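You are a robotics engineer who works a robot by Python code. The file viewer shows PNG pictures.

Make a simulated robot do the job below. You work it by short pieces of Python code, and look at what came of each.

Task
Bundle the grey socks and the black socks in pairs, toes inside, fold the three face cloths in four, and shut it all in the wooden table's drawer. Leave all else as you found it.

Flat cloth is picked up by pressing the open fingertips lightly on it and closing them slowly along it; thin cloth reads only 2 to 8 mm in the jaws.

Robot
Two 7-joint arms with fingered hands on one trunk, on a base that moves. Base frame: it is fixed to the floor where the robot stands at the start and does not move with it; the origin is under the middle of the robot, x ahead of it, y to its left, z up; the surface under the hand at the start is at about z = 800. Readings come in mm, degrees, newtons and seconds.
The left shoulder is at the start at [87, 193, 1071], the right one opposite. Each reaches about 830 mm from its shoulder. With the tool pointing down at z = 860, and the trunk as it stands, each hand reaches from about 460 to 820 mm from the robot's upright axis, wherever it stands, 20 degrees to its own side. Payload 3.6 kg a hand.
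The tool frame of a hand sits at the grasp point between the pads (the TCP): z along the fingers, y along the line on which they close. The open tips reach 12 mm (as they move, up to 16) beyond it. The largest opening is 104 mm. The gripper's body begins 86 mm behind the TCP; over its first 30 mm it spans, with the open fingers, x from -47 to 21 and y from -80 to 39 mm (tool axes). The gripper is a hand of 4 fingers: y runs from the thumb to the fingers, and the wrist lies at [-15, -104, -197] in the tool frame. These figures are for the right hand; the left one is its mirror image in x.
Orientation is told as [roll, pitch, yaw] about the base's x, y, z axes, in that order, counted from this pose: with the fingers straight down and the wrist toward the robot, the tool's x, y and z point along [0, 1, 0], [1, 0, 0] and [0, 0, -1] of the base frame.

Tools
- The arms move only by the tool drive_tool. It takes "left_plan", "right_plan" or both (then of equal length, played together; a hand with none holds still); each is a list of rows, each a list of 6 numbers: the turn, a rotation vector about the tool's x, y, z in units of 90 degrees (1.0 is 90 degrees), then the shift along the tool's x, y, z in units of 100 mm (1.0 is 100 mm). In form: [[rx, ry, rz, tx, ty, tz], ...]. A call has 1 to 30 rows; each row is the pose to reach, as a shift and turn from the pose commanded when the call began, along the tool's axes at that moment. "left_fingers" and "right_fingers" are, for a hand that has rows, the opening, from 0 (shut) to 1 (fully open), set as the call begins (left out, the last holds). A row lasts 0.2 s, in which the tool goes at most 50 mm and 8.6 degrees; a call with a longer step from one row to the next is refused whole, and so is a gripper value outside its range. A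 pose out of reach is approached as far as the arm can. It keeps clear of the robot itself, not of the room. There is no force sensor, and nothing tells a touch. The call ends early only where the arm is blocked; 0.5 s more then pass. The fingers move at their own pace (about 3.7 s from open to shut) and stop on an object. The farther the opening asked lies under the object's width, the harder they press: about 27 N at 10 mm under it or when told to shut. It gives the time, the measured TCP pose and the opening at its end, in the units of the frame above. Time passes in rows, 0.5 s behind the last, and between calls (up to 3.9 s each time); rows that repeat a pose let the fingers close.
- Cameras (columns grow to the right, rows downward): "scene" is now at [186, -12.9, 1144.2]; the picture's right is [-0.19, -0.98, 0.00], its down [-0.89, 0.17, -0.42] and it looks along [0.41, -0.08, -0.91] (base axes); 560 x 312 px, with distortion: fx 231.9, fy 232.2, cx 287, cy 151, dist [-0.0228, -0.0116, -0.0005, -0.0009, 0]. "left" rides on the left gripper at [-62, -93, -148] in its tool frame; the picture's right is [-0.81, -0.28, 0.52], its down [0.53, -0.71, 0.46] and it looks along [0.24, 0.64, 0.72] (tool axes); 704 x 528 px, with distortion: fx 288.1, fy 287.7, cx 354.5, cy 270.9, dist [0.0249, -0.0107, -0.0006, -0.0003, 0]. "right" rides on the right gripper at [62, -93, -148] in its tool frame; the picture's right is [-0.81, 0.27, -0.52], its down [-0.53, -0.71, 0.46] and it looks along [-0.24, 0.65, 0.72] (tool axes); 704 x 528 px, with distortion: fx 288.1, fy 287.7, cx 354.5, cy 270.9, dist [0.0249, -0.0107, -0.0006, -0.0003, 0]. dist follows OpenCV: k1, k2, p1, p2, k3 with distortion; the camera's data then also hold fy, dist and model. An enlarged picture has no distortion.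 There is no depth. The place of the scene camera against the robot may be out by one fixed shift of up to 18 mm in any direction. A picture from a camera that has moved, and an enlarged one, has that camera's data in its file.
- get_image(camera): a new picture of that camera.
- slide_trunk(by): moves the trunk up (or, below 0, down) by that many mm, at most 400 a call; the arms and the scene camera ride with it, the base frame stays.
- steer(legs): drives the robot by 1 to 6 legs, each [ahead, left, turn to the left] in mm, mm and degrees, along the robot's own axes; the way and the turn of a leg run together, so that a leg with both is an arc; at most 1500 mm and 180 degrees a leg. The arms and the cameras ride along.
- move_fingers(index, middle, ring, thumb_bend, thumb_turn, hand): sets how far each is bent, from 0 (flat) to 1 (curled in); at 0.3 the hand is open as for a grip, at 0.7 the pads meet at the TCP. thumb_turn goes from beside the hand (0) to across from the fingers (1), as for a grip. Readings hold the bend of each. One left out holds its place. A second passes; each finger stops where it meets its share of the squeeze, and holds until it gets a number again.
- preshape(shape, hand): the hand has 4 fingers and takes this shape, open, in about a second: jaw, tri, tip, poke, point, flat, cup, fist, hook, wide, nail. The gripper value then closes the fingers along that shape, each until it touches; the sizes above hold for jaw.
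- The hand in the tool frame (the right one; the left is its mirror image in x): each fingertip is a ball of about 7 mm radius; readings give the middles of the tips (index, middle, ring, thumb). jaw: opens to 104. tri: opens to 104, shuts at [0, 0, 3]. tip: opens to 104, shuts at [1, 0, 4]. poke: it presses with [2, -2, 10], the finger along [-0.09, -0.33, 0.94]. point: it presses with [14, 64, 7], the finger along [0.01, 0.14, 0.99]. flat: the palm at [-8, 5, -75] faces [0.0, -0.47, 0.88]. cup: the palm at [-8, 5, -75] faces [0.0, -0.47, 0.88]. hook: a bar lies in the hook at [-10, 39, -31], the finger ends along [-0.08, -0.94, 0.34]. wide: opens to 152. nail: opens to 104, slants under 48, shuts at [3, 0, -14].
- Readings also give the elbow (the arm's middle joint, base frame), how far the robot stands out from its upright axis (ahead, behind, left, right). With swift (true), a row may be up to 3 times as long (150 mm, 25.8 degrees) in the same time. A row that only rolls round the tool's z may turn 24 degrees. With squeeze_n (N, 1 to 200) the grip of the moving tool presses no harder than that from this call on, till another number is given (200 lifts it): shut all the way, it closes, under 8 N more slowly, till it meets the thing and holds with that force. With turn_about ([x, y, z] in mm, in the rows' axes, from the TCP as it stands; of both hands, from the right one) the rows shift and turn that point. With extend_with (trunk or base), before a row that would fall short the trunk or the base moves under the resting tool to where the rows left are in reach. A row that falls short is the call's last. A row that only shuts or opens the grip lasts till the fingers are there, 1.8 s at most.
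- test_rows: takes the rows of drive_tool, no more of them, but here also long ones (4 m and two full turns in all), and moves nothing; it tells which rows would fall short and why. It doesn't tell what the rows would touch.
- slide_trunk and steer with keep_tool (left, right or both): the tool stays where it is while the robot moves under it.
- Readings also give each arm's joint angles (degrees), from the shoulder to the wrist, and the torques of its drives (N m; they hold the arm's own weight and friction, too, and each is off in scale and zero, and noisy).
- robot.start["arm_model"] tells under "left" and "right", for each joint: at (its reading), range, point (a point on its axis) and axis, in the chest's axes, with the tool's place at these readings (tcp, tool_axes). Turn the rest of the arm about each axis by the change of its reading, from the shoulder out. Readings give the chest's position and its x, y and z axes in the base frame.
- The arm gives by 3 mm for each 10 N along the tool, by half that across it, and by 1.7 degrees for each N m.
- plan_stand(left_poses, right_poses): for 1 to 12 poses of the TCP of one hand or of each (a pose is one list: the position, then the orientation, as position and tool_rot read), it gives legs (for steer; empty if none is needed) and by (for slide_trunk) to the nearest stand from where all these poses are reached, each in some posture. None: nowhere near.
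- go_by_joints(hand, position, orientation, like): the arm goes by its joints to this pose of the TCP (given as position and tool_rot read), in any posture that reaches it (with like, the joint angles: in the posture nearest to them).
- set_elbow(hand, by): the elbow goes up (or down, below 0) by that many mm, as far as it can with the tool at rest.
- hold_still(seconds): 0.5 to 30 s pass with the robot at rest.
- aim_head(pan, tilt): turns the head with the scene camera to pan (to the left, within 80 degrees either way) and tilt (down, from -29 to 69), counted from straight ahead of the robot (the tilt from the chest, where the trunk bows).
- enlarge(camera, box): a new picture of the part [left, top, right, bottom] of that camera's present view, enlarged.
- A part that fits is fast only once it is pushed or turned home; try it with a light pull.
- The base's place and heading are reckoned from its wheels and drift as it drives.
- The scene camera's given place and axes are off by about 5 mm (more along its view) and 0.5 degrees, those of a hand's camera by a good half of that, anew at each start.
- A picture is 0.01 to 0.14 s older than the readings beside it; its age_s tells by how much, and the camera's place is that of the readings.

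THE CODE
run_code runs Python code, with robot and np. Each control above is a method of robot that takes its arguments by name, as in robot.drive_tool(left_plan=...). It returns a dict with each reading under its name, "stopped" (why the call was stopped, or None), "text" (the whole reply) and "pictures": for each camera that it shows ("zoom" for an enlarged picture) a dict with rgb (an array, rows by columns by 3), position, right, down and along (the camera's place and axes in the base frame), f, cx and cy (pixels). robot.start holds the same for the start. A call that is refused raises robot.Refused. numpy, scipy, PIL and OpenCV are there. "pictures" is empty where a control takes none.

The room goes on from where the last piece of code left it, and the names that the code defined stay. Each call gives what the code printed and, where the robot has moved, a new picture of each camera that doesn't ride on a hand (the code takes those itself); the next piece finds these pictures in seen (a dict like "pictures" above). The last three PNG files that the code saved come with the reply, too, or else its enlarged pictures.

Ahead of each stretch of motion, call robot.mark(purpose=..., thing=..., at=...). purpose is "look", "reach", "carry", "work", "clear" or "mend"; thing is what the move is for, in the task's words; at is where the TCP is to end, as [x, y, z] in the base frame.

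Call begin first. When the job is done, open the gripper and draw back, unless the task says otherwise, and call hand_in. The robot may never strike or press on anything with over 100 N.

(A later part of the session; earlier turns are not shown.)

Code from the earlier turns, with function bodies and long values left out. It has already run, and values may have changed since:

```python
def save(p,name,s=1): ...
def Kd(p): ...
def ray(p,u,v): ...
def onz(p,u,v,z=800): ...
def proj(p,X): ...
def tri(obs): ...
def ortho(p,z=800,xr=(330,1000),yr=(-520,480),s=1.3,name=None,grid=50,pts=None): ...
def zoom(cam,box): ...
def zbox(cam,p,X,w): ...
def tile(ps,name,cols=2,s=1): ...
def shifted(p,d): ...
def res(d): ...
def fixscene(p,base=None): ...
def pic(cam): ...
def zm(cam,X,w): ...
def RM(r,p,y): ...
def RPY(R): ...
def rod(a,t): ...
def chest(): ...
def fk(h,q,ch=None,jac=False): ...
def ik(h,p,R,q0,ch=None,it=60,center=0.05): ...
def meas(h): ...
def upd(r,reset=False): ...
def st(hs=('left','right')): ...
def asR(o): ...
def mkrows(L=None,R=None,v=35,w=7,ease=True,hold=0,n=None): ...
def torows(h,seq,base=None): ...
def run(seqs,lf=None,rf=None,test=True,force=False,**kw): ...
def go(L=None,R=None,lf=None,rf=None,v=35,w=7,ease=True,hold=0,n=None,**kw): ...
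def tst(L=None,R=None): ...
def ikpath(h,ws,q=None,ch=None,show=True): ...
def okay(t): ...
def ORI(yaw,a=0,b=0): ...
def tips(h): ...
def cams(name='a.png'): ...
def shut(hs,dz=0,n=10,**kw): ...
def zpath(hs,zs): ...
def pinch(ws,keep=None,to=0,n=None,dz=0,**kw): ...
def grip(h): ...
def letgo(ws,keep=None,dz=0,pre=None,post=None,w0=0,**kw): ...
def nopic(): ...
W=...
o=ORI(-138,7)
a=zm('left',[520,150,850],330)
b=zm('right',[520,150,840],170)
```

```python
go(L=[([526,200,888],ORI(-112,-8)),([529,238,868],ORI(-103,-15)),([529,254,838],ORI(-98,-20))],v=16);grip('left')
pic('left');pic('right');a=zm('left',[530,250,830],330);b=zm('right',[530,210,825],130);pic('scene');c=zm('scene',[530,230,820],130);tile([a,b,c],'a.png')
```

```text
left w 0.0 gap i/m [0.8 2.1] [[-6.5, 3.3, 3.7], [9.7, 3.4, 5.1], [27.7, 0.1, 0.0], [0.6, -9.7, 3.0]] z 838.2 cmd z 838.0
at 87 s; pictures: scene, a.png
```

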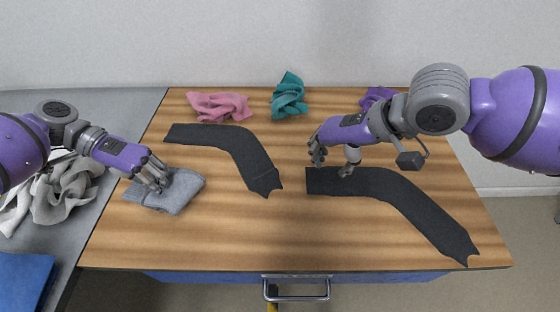

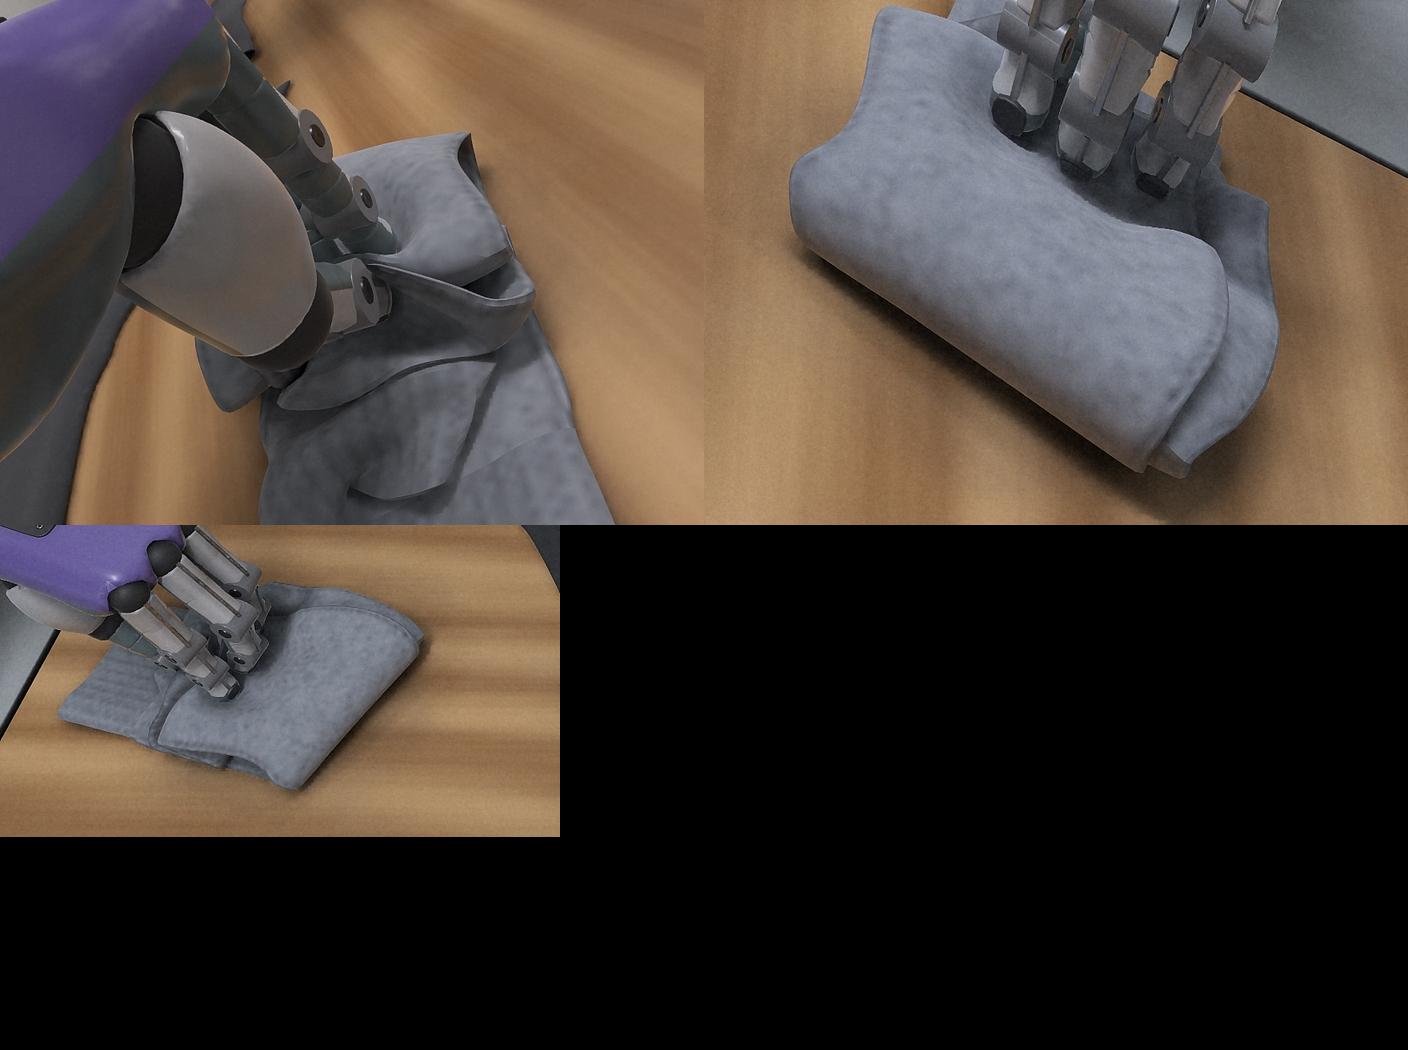

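```python
go(L=[([516,256,838],ORI(-95,-20)),([513,256,828],ORI(-95,-20))],v=10)
robot.mark(purpose="clear", thing="roll of the grey socks", at=[520,200,890])
letgo({'left':30},keep={'left':0.5},dz=6,post=dict(L=[([514,268,875],ORI(-98,-14)),([520,235,900],ORI(-110,0))],v=22))
pic('left');pic('right');a=zm('left',[520,240,820],380);b=zm('right',[520,230,820],130);pic('scene');c=zm('scene',[520,230,820],130);tile([a,b],'a.png')
ortho(c,z=818,xr=(420,640),yr=(100,380),s=2,name='o2.png')
```

```text
at 91 s; pictures: scene, a.png, o2.png
```

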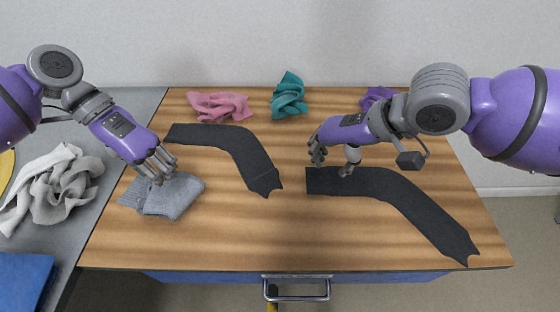

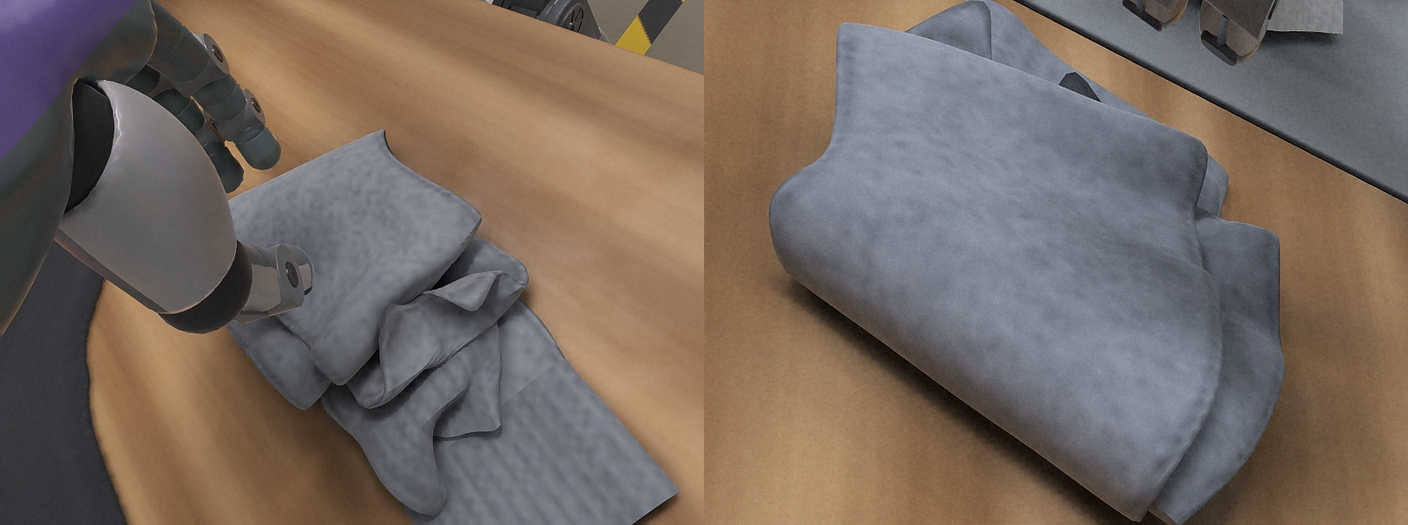

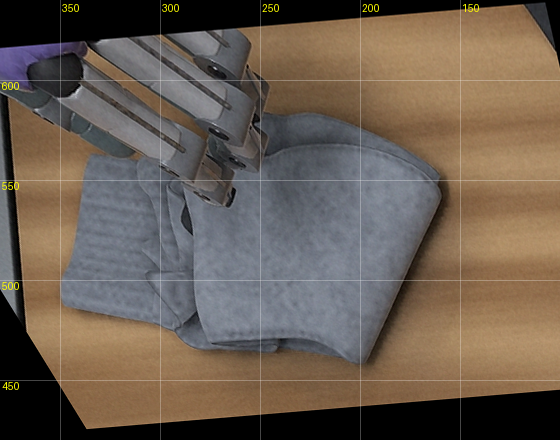

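```python
a=zm('left',[520,305,810],260);c=zm('scene',[520,300,815],70)
ortho(a,z=805,xr=(440,600),yr=(240,400),s=3.3,name='o2.png',grid=20)
tile([a,c],'a.png')
```

```text
at 91 s; pictures: o2.png, a.png
```

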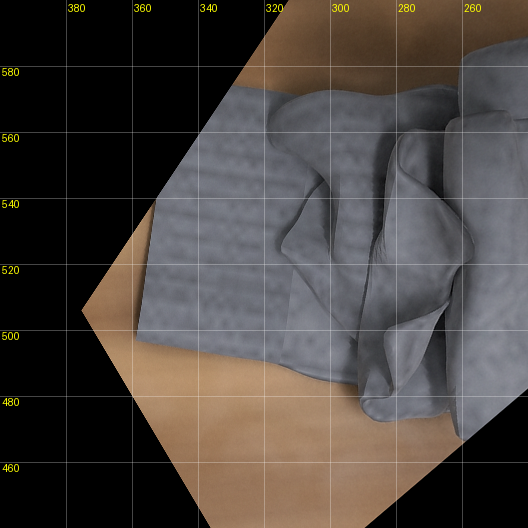

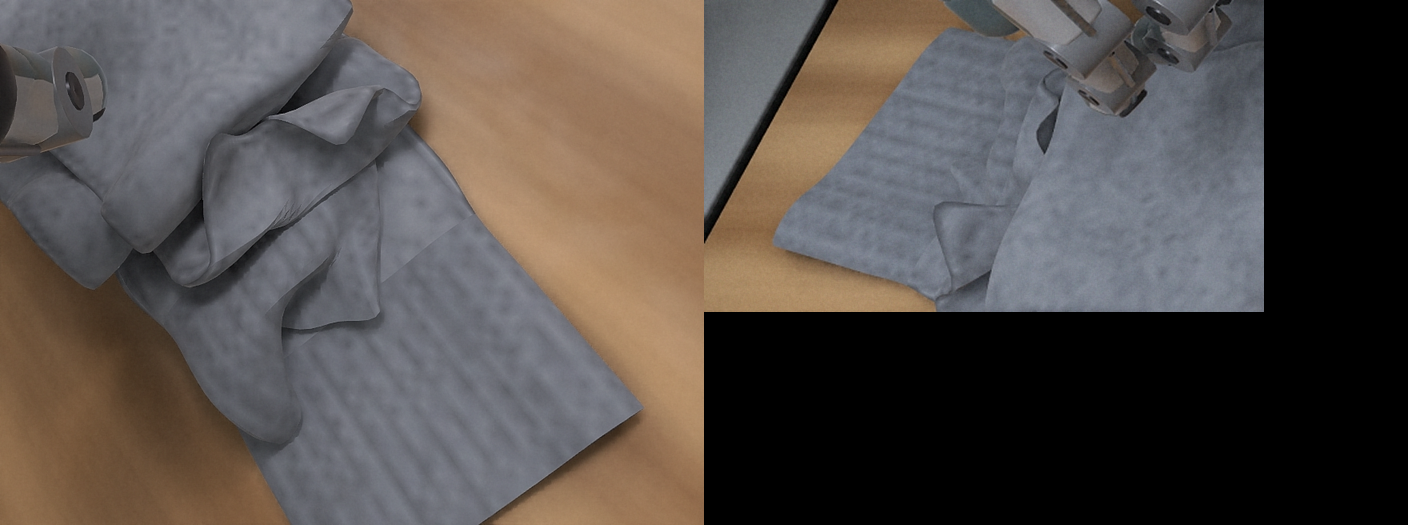

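```python
robot.mark(purpose="reach", thing="cuffs of the grey socks", at=[531,333,811])
o=ORI(-98,-3)
go(L=[([527,310,885],ORI(-102,-2)),([531,334,845],o),([531,333,811],o)],lf=34,v=22)
grip('left')
pinch({'left':34},keep={'left':0.6},squeeze_n=20);grip('left')
robot.mark(purpose="work", thing="roll of the grey socks", at=[520,205,850])
go(L=[([529,315,850],ORI(-98,0)),([525,280,888],ORI(-100,5))],v=16);grip('left')
pic('left');pic('right');pic('scene');a=zm('left',[520,270,850],380);b=zm('right',[520,250,840],140);c=zm('scene',[520,260,840],130);tile([a,b,c],'a.png')
```

```text
left w 34.1 gap i/m [34.8 36.2] [[-5.3, 23.9, 4.4], [11.3, 24.5, 4.7], [27.9, 23.8, 0.3], [0.4, -24.5, 3.1]] z 813.3 cmd z 811.0
left w 0.0 gap i/m [2.  2.9] [[-4.9, 5.9, 4.8], [12.1, 2.1, 4.5], [27.9, 0.2, 0.3], [-0.3, -9.4, 3.6]] z 814.2 cmd z 811.0
left w 0.0 gap i/m [2.5 0.1] [[-6.7, 7.0, 4.8], [11.7, -1.0, 4.4], [27.9, 0.2, 0.3], [-0.4, -8.3, 4.5]] z 887.5 cmd z 888.0
at 99 s; pictures: scene, a.png
```

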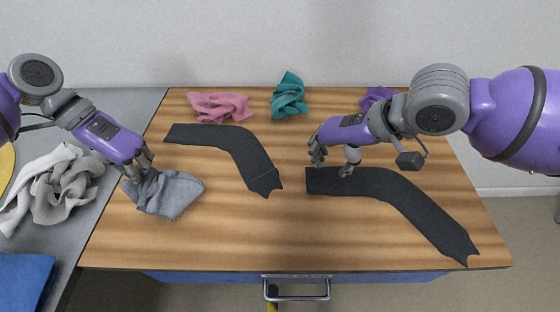

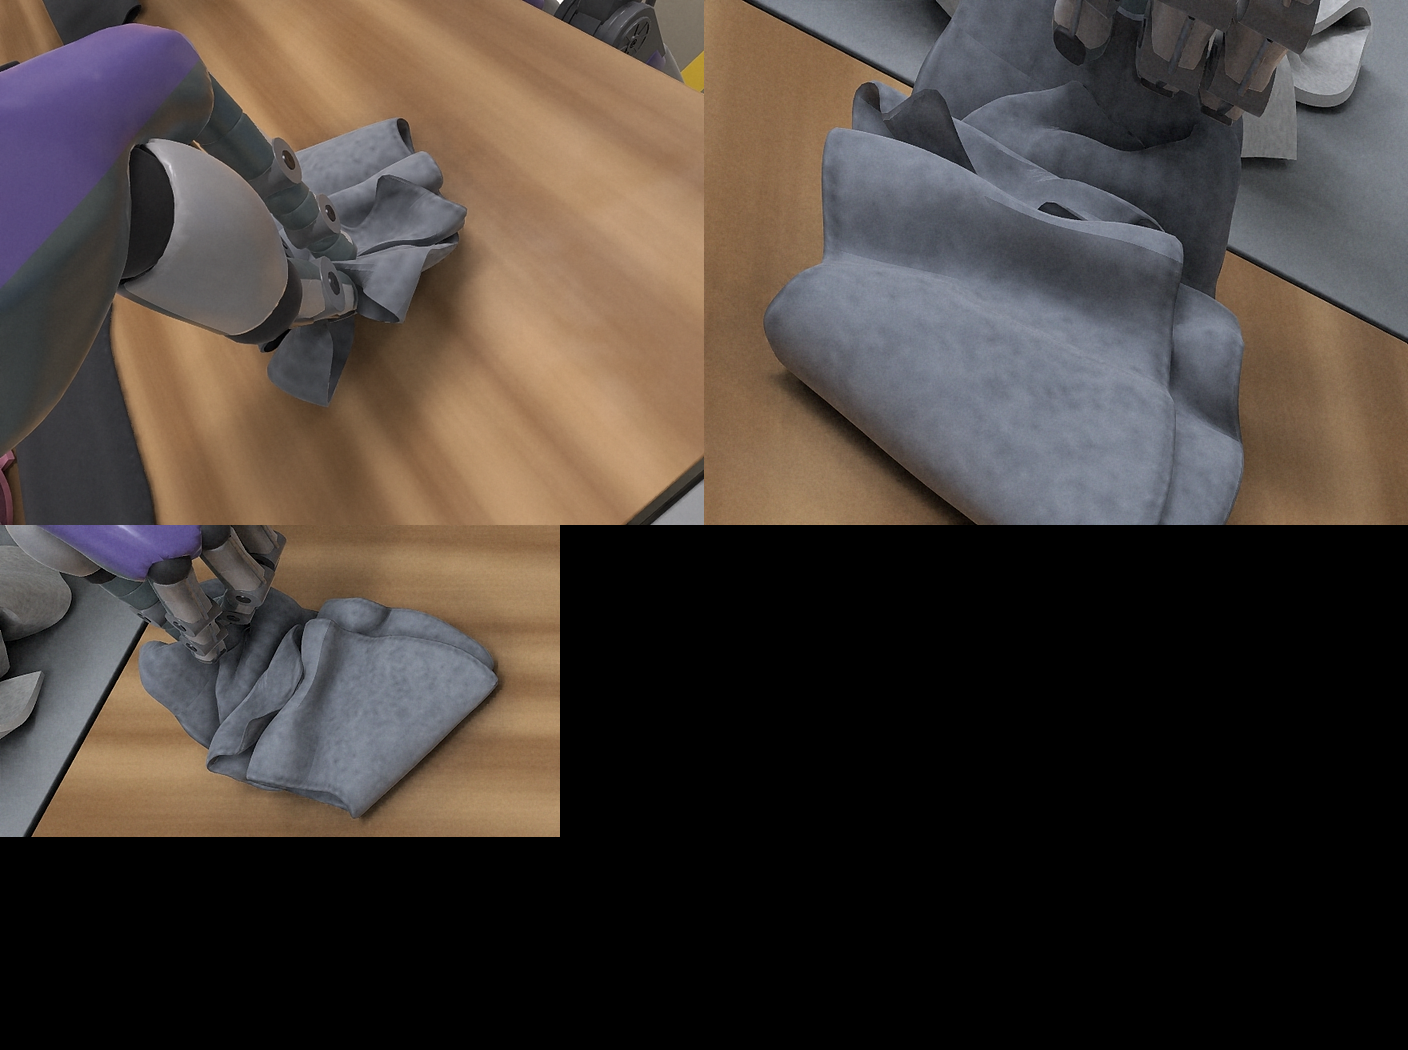

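```python
go(L=[([519,245,895],ORI(-102,10)),([513,210,880],ORI(-104,16)),([510,195,850],ORI(-105,20))],v=14);grip('left')
pic('left');pic('right');pic('scene');a=zm('left',[520,220,840],380);b=zm('right',[520,220,835],140);c=zm('scene',[520,220,840],130);tile([a,b,c],'a.png')
```

```text
left w 0.0 gap i/m [2.5 0.1] [[-6.7, 7.0, 4.8], [11.7, -1.0, 4.4], [27.9, 0.2, 0.3], [-0.4, -8.3, 4.5]] z 849.6 cmd z 850.0
at 103 s; pictures: scene, a.png
```

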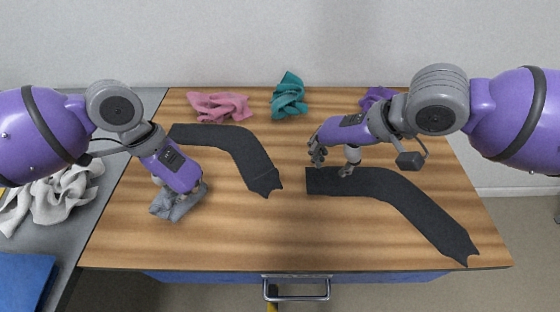

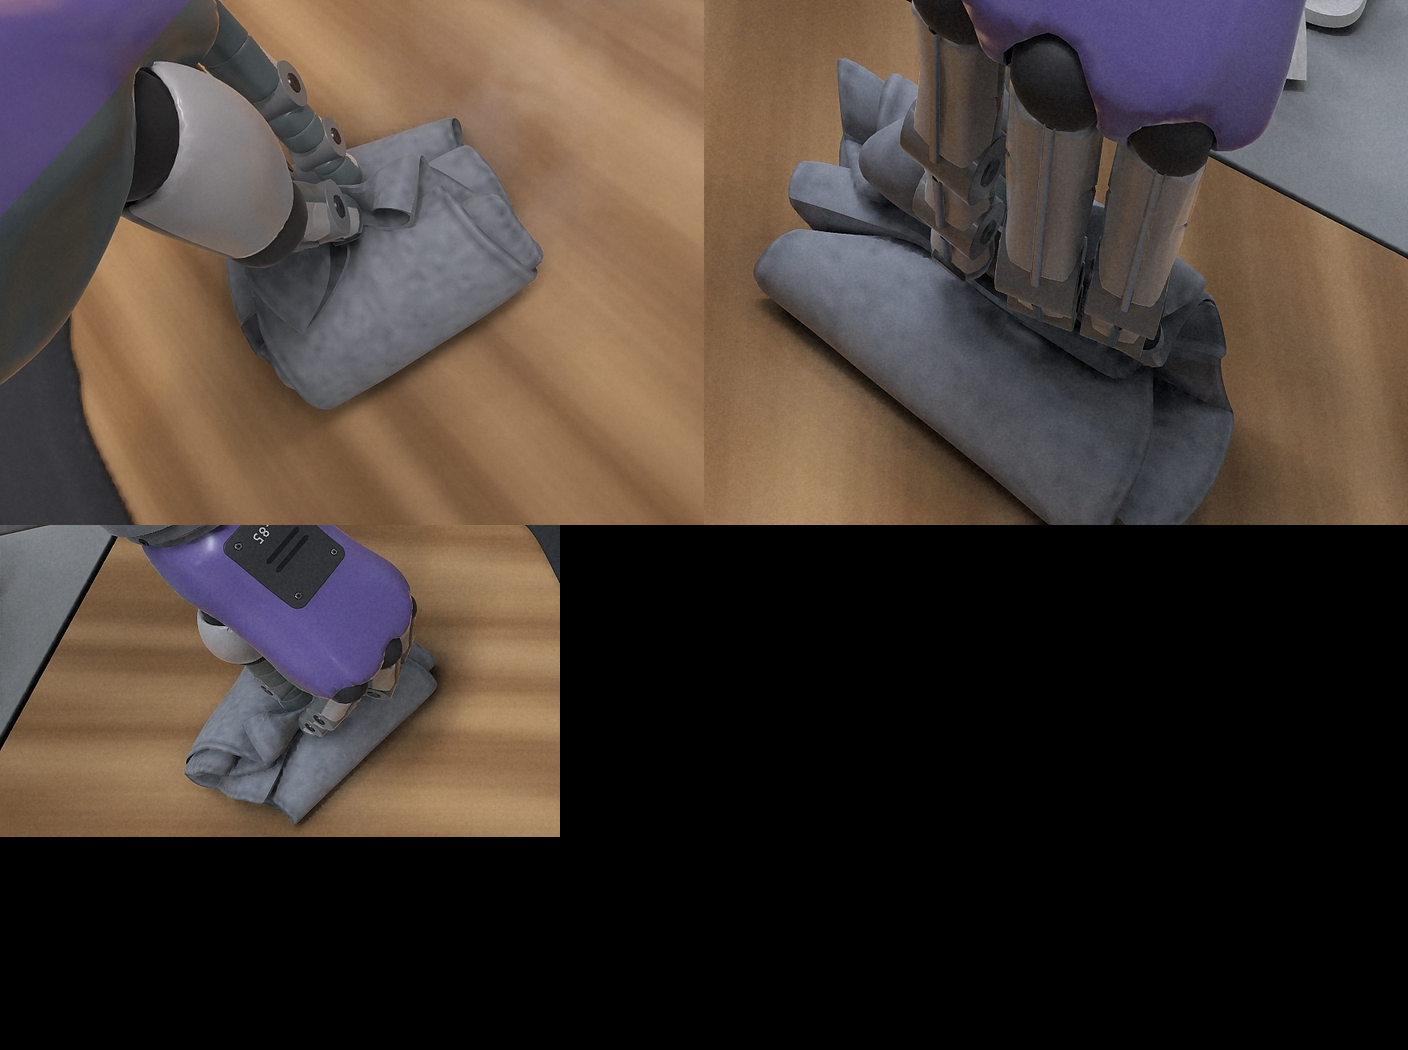

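```python
go(L=[([498,190,846],ORI(-110,18)),([496,188,834],ORI(-112,15))],v=10)
robot.mark(purpose="clear", thing="roll of the grey socks", at=[560,260,900])
letgo({'left':36},keep={'left':-0.8},dz=2,post=dict(L=[([490,172,875],ORI(-112,12)),([540,250,915],ORI(-100,0))],v=24))
pic('left');pic('right');pic('scene');a=zm('left',[510,220,830],300);b=zm('right',[510,220,825],140);c=zm('scene',[510,220,825],100);tile([a,b,c],'a.png')
```

```text
at 108 s; pictures: scene, a.png
```

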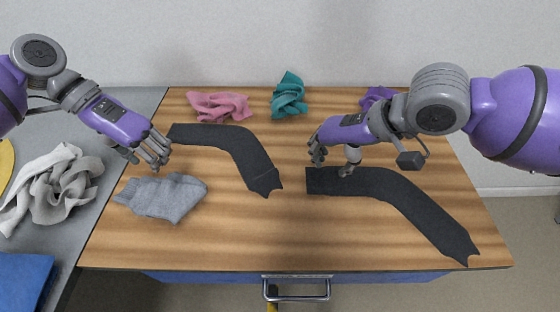

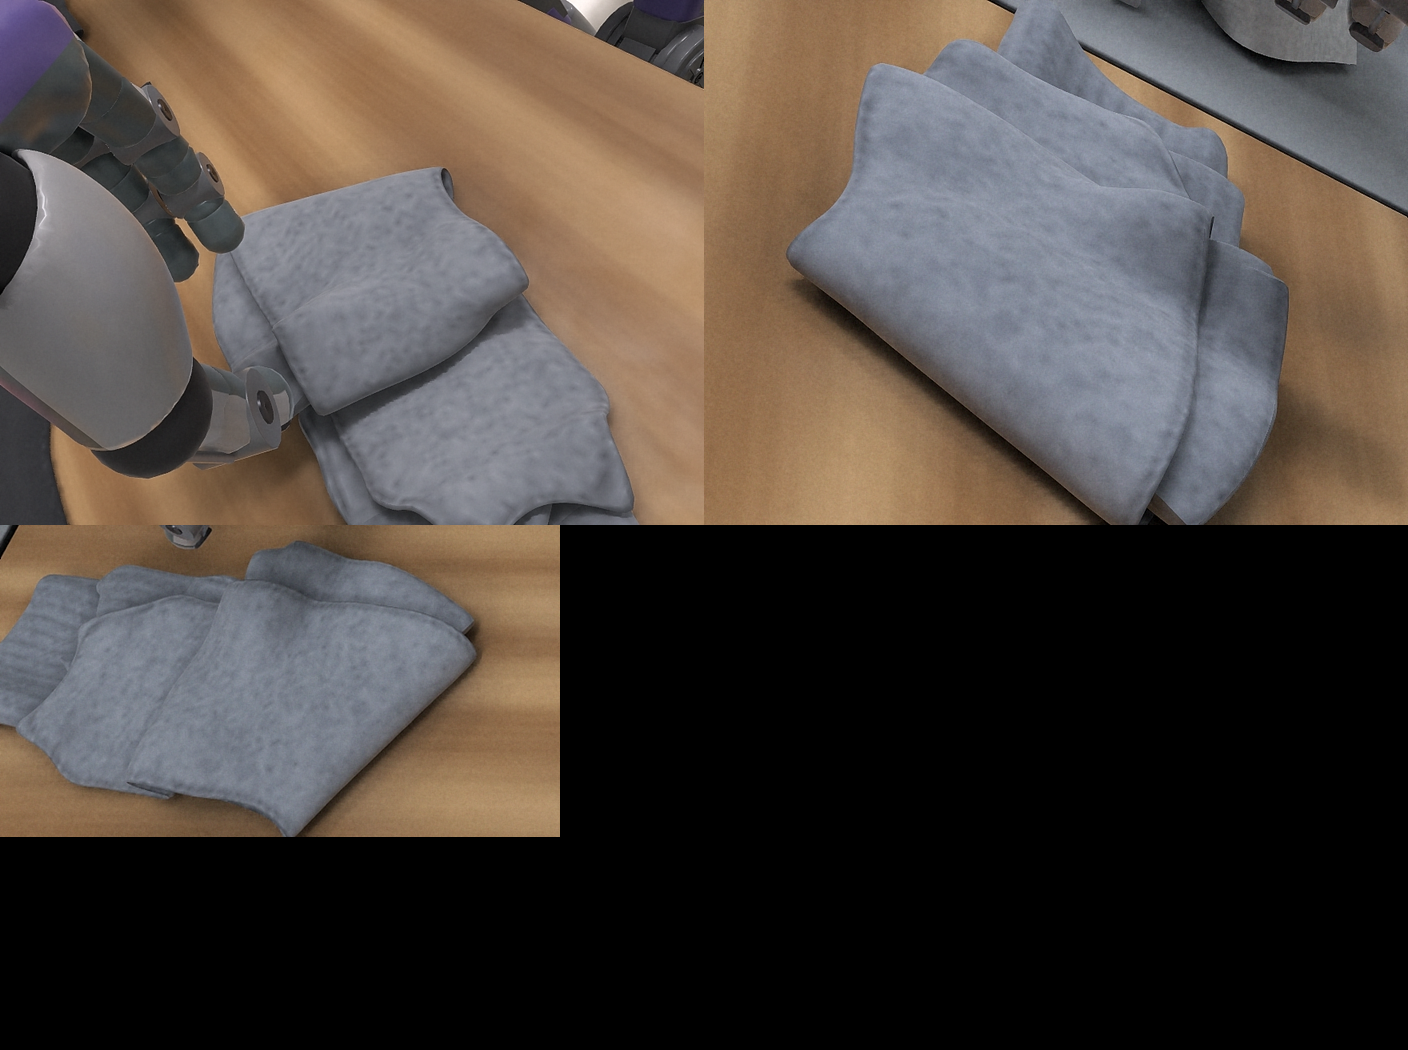

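```python
print(tri([(a,528,285),(b,171,63),(c,128,257)]),tri([(a,322,414),(b,509,218),(c,232,57)]))
print('crease2',tri([(a,443,168),(b,84,255),(c,290,312)]))
print('toe',tri([(a,607,402),(b,255,40),(c,68,254)]),tri([(a,633,503),(c,17,199)]))
d=zm('left',[520,300,815],330);e=zm('scene',[520,270,815],140)
tile([d,e],'a.png');ortho(e,z=815,xr=(420,640),yr=(100,400),s=2,name='o2.png')
```

```text
(array([464.00657085, 264.60845626, 825.28302633]), [4.7, 4.5, 1.7]) (array([549.95822321, 258.65525163, 833.55581609]), [1.9, 2.5, 2.6])
crease2 (array([453.78855824, 200.06131106, 808.62446044]), [3.4, 2.6, 1.1])
toe (array([474.08472751, 302.68237168, 816.22672033]), [3.0, 8.3, 10.0]) (array([489.86952045, 328.98485662, 811.13347098]), [1.1, 1.1])
at 108 s; pictures: a.png, o2.png
```

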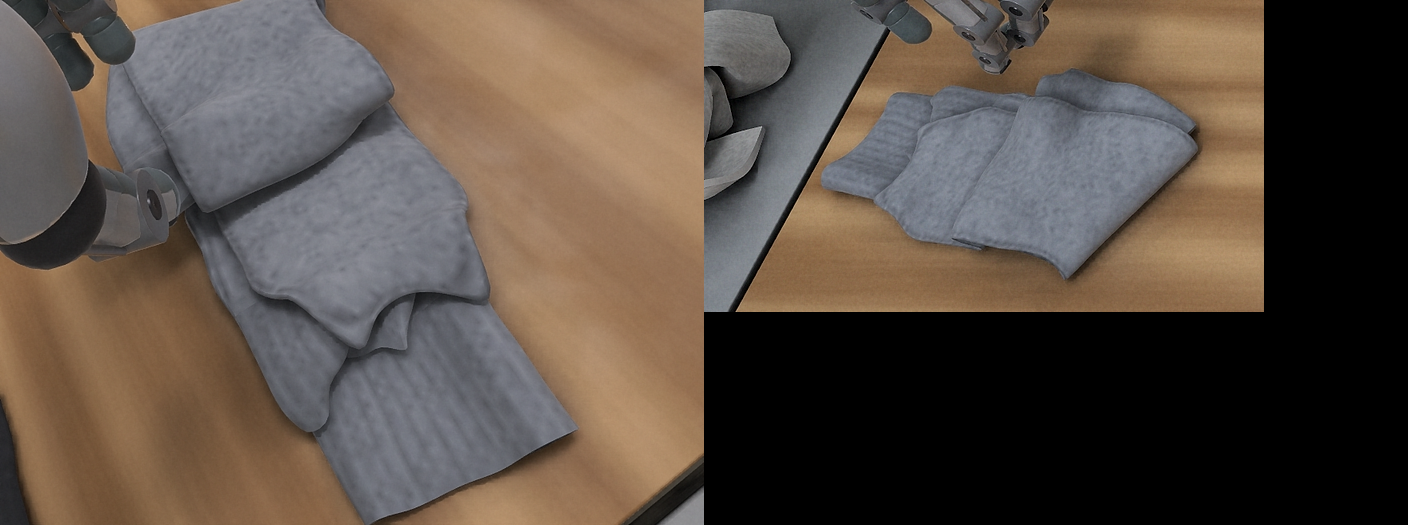

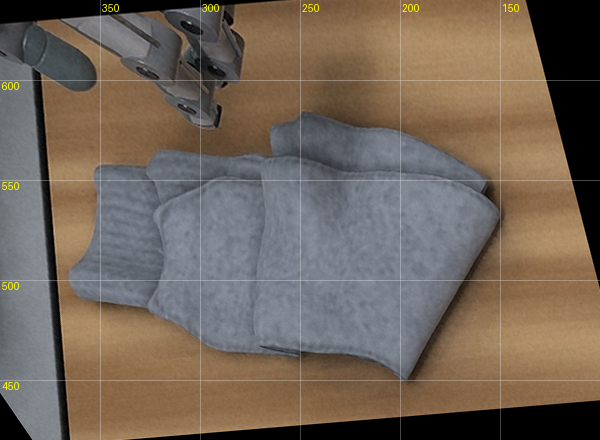

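```python
robot.mark(purpose="mend", thing="lower grey toe", at=[510,255,832])
o=ORI(-92,-20)
go(L=[([515,262,875],ORI(-94,-14)),([510,256,831],o)],lf=36,v=18)
grip('left')
pinch({'left':36},squeeze_n=20);grip('left')
go(L=[([508,246,865],ORI(-94,-12)),([505,215,905],ORI(-97,-4))],v=16);grip('left')
pic('left');pic('right');pic('scene');a=zm('left',[510,240,850],380);b=zm('right',[510,220,850],150);c=zm('scene',[510,250,850],140);tile([a,b,c],'a.png')
```

```text
left w 36.9 gap i/m [38.  38.5] [[-6.0, 25.5, 3.1], [11.0, 25.1, 3.0], [27.5, 24.9, -0.3], [0.0, -26.2, 2.8]] z 830.3 cmd z 831.0
left w 0.0 gap i/m [-0.5  2.5] [[-6.6, 0.8, 3.1], [13.2, 0.7, 4.3], [27.8, -0.4, 0.5], [1.0, -10.3, 3.0]] z 830.7 cmd z 831.0
left w 0.0 gap i/m [-0.8  0.2] [[-5.4, 2.4, 4.8], [13.2, 0.7, 4.3], [27.8, -0.4, 0.5], [2.2, -8.2, 2.9]] z 905.3 cmd z 905.0
at 114 s; pictures: scene, a.png
```

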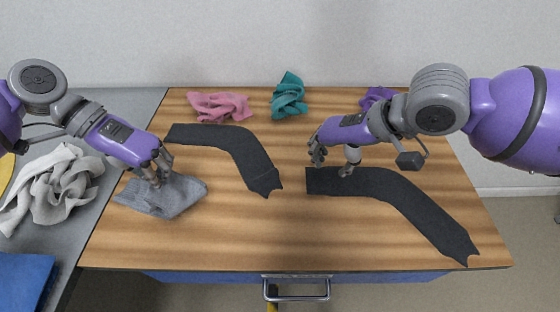

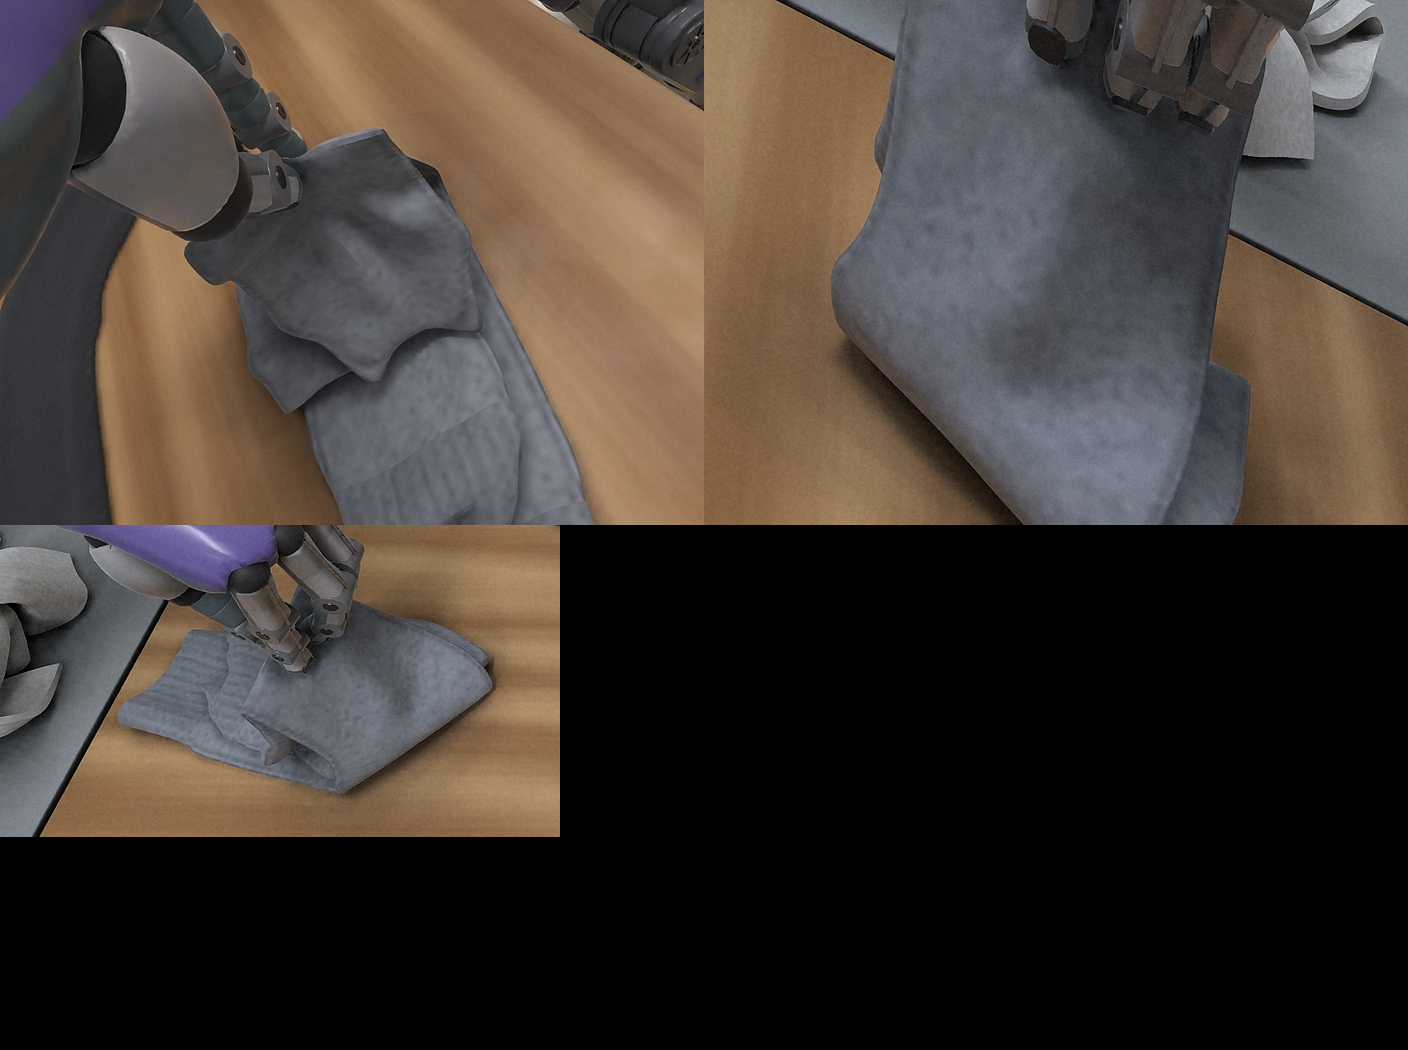

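```python
go(L=[([508,188,903],ORI(-97,-8)),([510,190,884],ORI(-96,-16)),([513,222,864],ORI(-94,-22)),([515,252,836],ORI(-92,-24))],v=14);grip('left')
pic('left');pic('right');pic('scene');a=zm('left',[510,250,825],380);b=zm('right',[510,220,830],150);c=zm('scene',[510,250,825],140);tile([a,b,c],'a.png')
```

```text
left w 0.0 gap i/m [-2.1  0.2] [[-5.2, 1.1, 4.1], [13.2, 0.7, 4.3], [27.8, -0.4, 0.5], [2.2, -8.2, 2.9]] z 836.2 cmd z 836.0
at 117 s; pictures: scene, a.png
```

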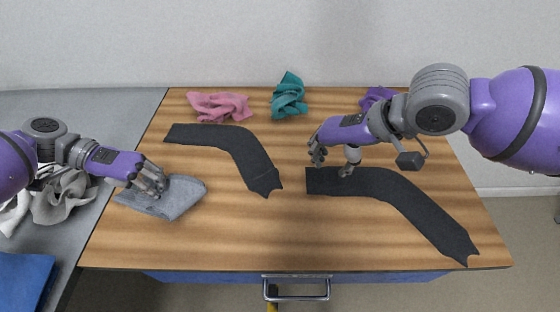

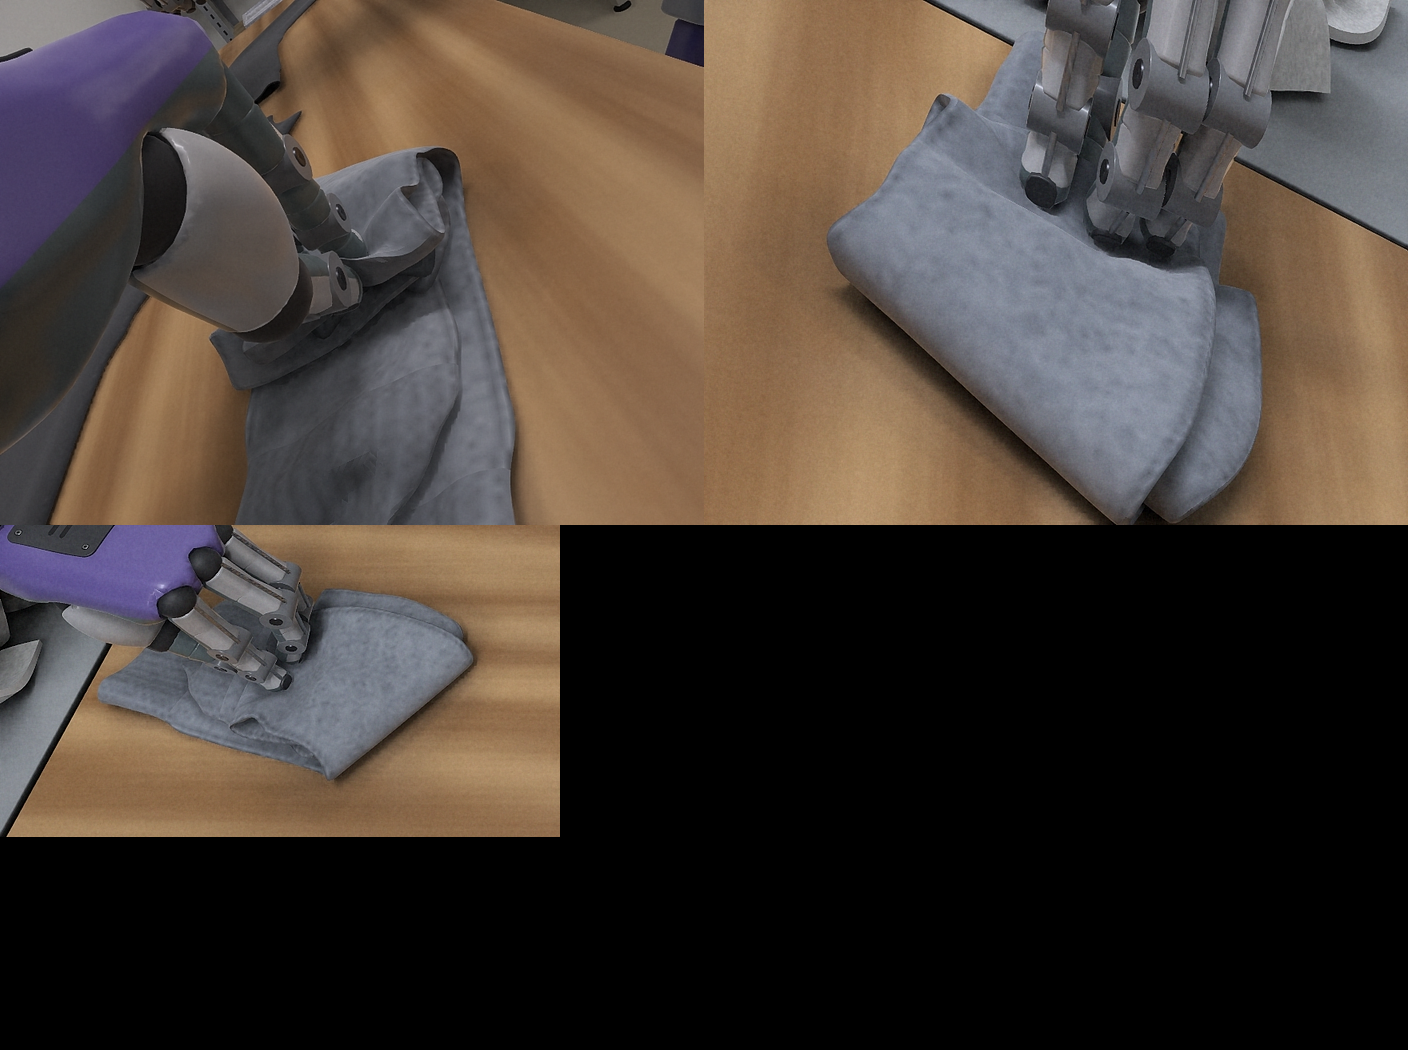

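```python
robot.mark(purpose="reach", thing="roll of the grey socks", at=[508,193,818])
letgo({'left':28},keep={'left':0.6},dz=5,post=dict(L=[([515,266,872],ORI(-96,-14)),([511,225,885],ORI(-108,0))],v=22))
go(L=[([507,192,872],ORI(-119,12))],lf=60,v=12)
pic('left');pic('right');pic('scene');a=zm('left',[510,230,820],380);b=zm('right',[510,220,825],150);c=zm('scene',[510,250,825],140);tile([a,b],'a.png')
ortho(c,z=818,xr=(420,640),yr=(100,400),s=2,name='o2.png',pts=list(tips('left')))
```

```text
at 121 s; pictures: scene, a.png, o2.png
```

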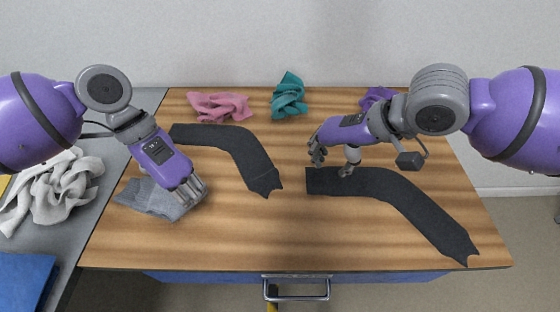

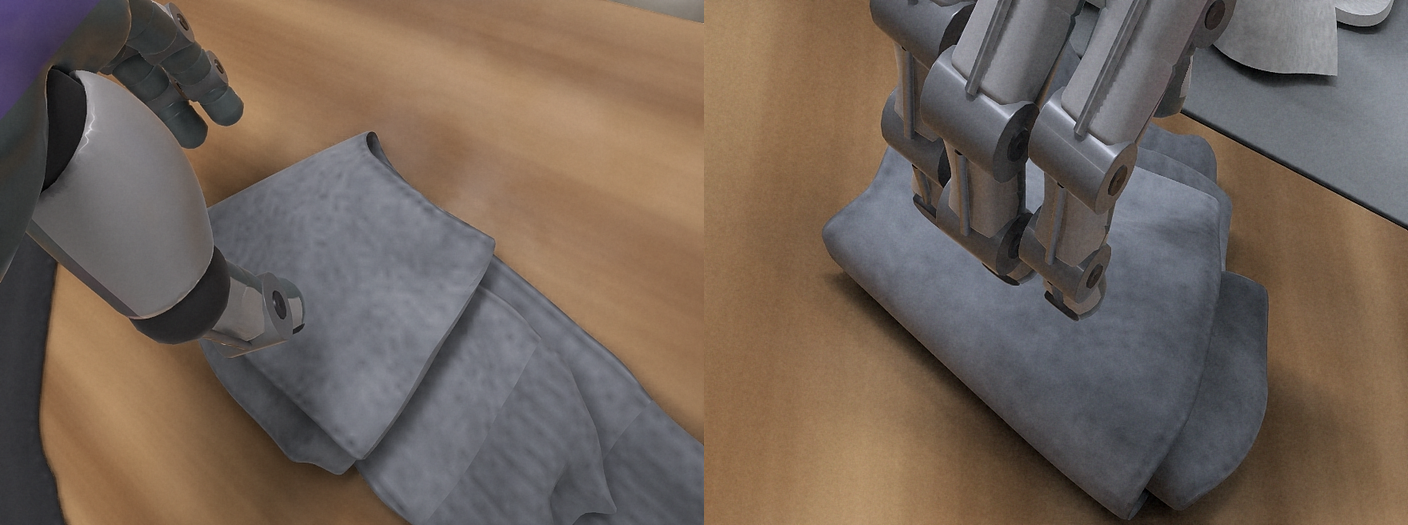

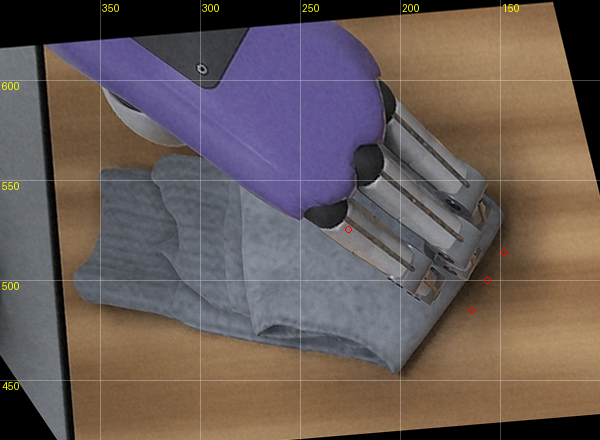

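```python
o=ORI(-119,11)
go(L=[([508,192,818],o)],v=18);grip('left')
pinch({'left':60},keep={'left':-0.6},dz=-4,squeeze_n=20);grip('left')
robot.mark(purpose="work", thing="roll of the grey socks", at=[527,322,835])
go(L=[([516,205,860],ORI(-116,6)),([514,215,905],ORI(-108,-4))],v=16);grip('left')
pic('left');pic('right');pic('scene');a=zm('left',[515,240,850],380);b=zm('right',[515,220,850],150);c=zm('scene',[515,250,850],140);tile([a,b,c],'a.png')
```

```text
left w 59.1 gap i/m [61.2 61.6] [[-5.7, 37.1, 3.3], [11.2, 36.8, 3.3], [26.3, 36.8, 0.1], [-0.1, -37.9, 2.6]] z 819.2 cmd z 818.0
left w 4.3 gap i/m [11.1 12.6] [[-5.5, 1.3, 4.3], [11.3, 0.8, 4.5], [27.7, 0.2, 0.8], [-0.1, -23.2, 3.1]] z 819.1 cmd z 814.0
left w 0.0 gap i/m [8.7 8.5] [[-6.0, 1.5, 3.5], [10.0, 0.6, 5.5], [27.7, 0.2, 0.8], [1.3, -20.0, 3.3]] z 904.9 cmd z 905.0
at 128 s; pictures: scene, a.png
```

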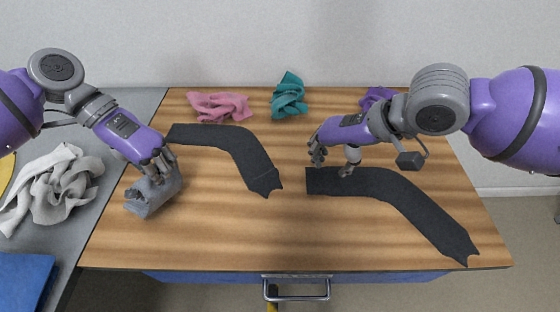

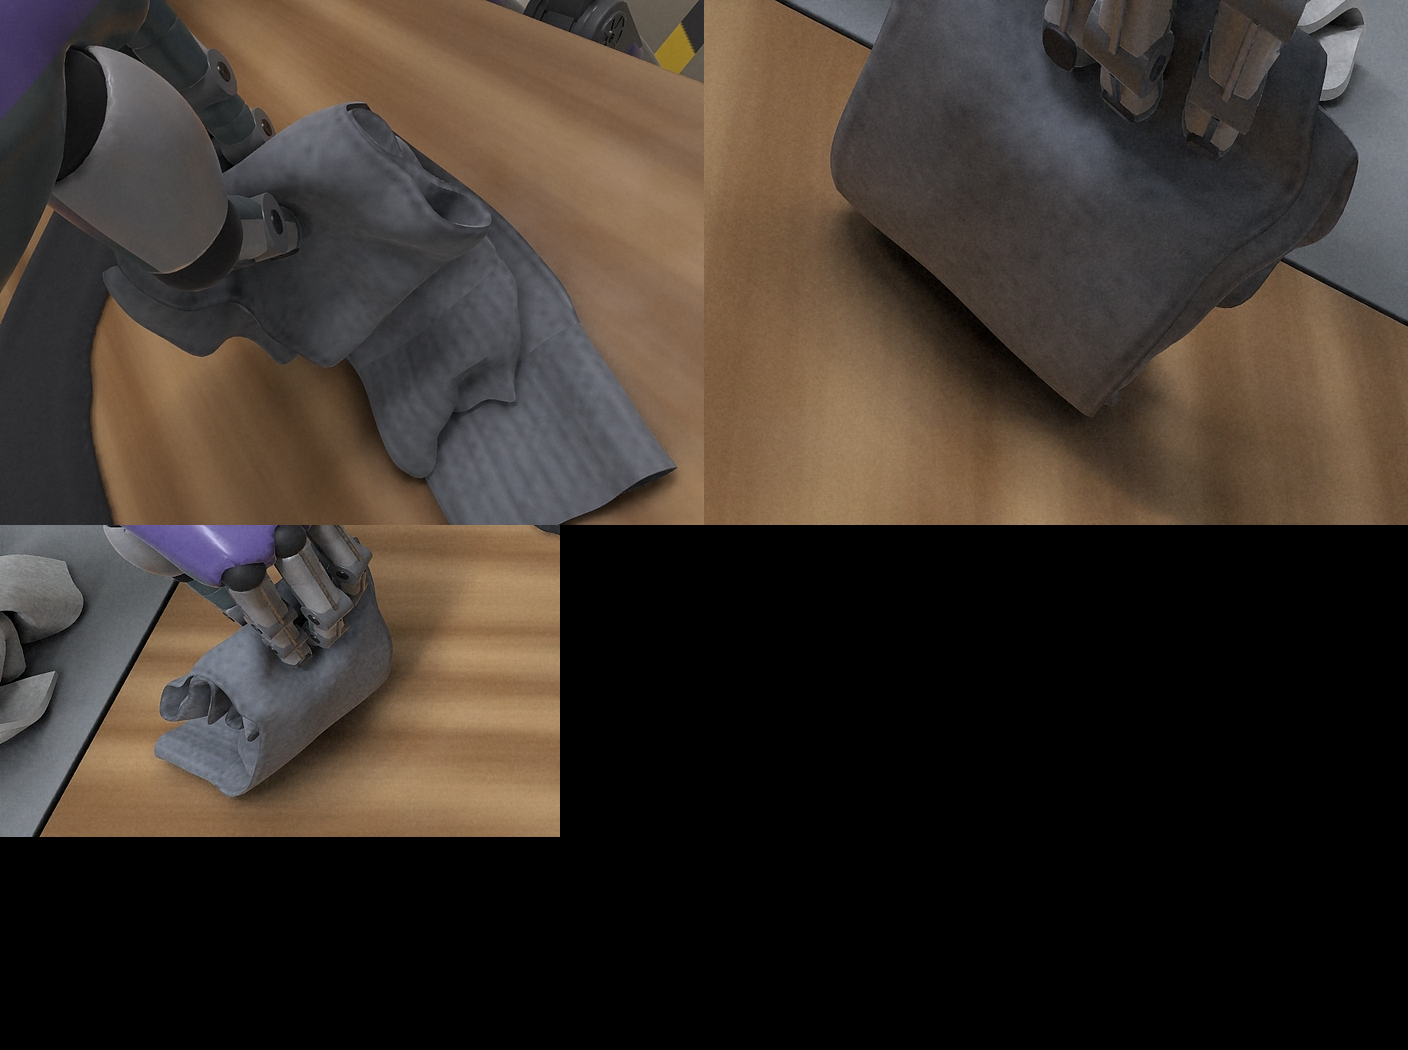

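```python
go(L=[([514,218,888],ORI(-102,-14)),([514,236,868],ORI(-97,-22)),([514,272,858],ORI(-93,-26)),([514,294,842],ORI(-90,-26))],v=13);grip('left')
pic('left');pic('right');pic('scene');a=zm('left',[515,290,830],380);b=zm('right',[515,260,835],130);c=zm('scene',[515,270,830],110);tile([a,b,c],'a.png')
```

```text
left w 0.0 gap i/m [8.  7.4] [[-6.0, 1.5, 3.5], [10.0, 0.6, 5.5], [27.7, 1.0, 1.5], [1.9, -19.0, 2.9]] z 842.2 cmd z 842.0
at 130 s; pictures: scene, a.png
```

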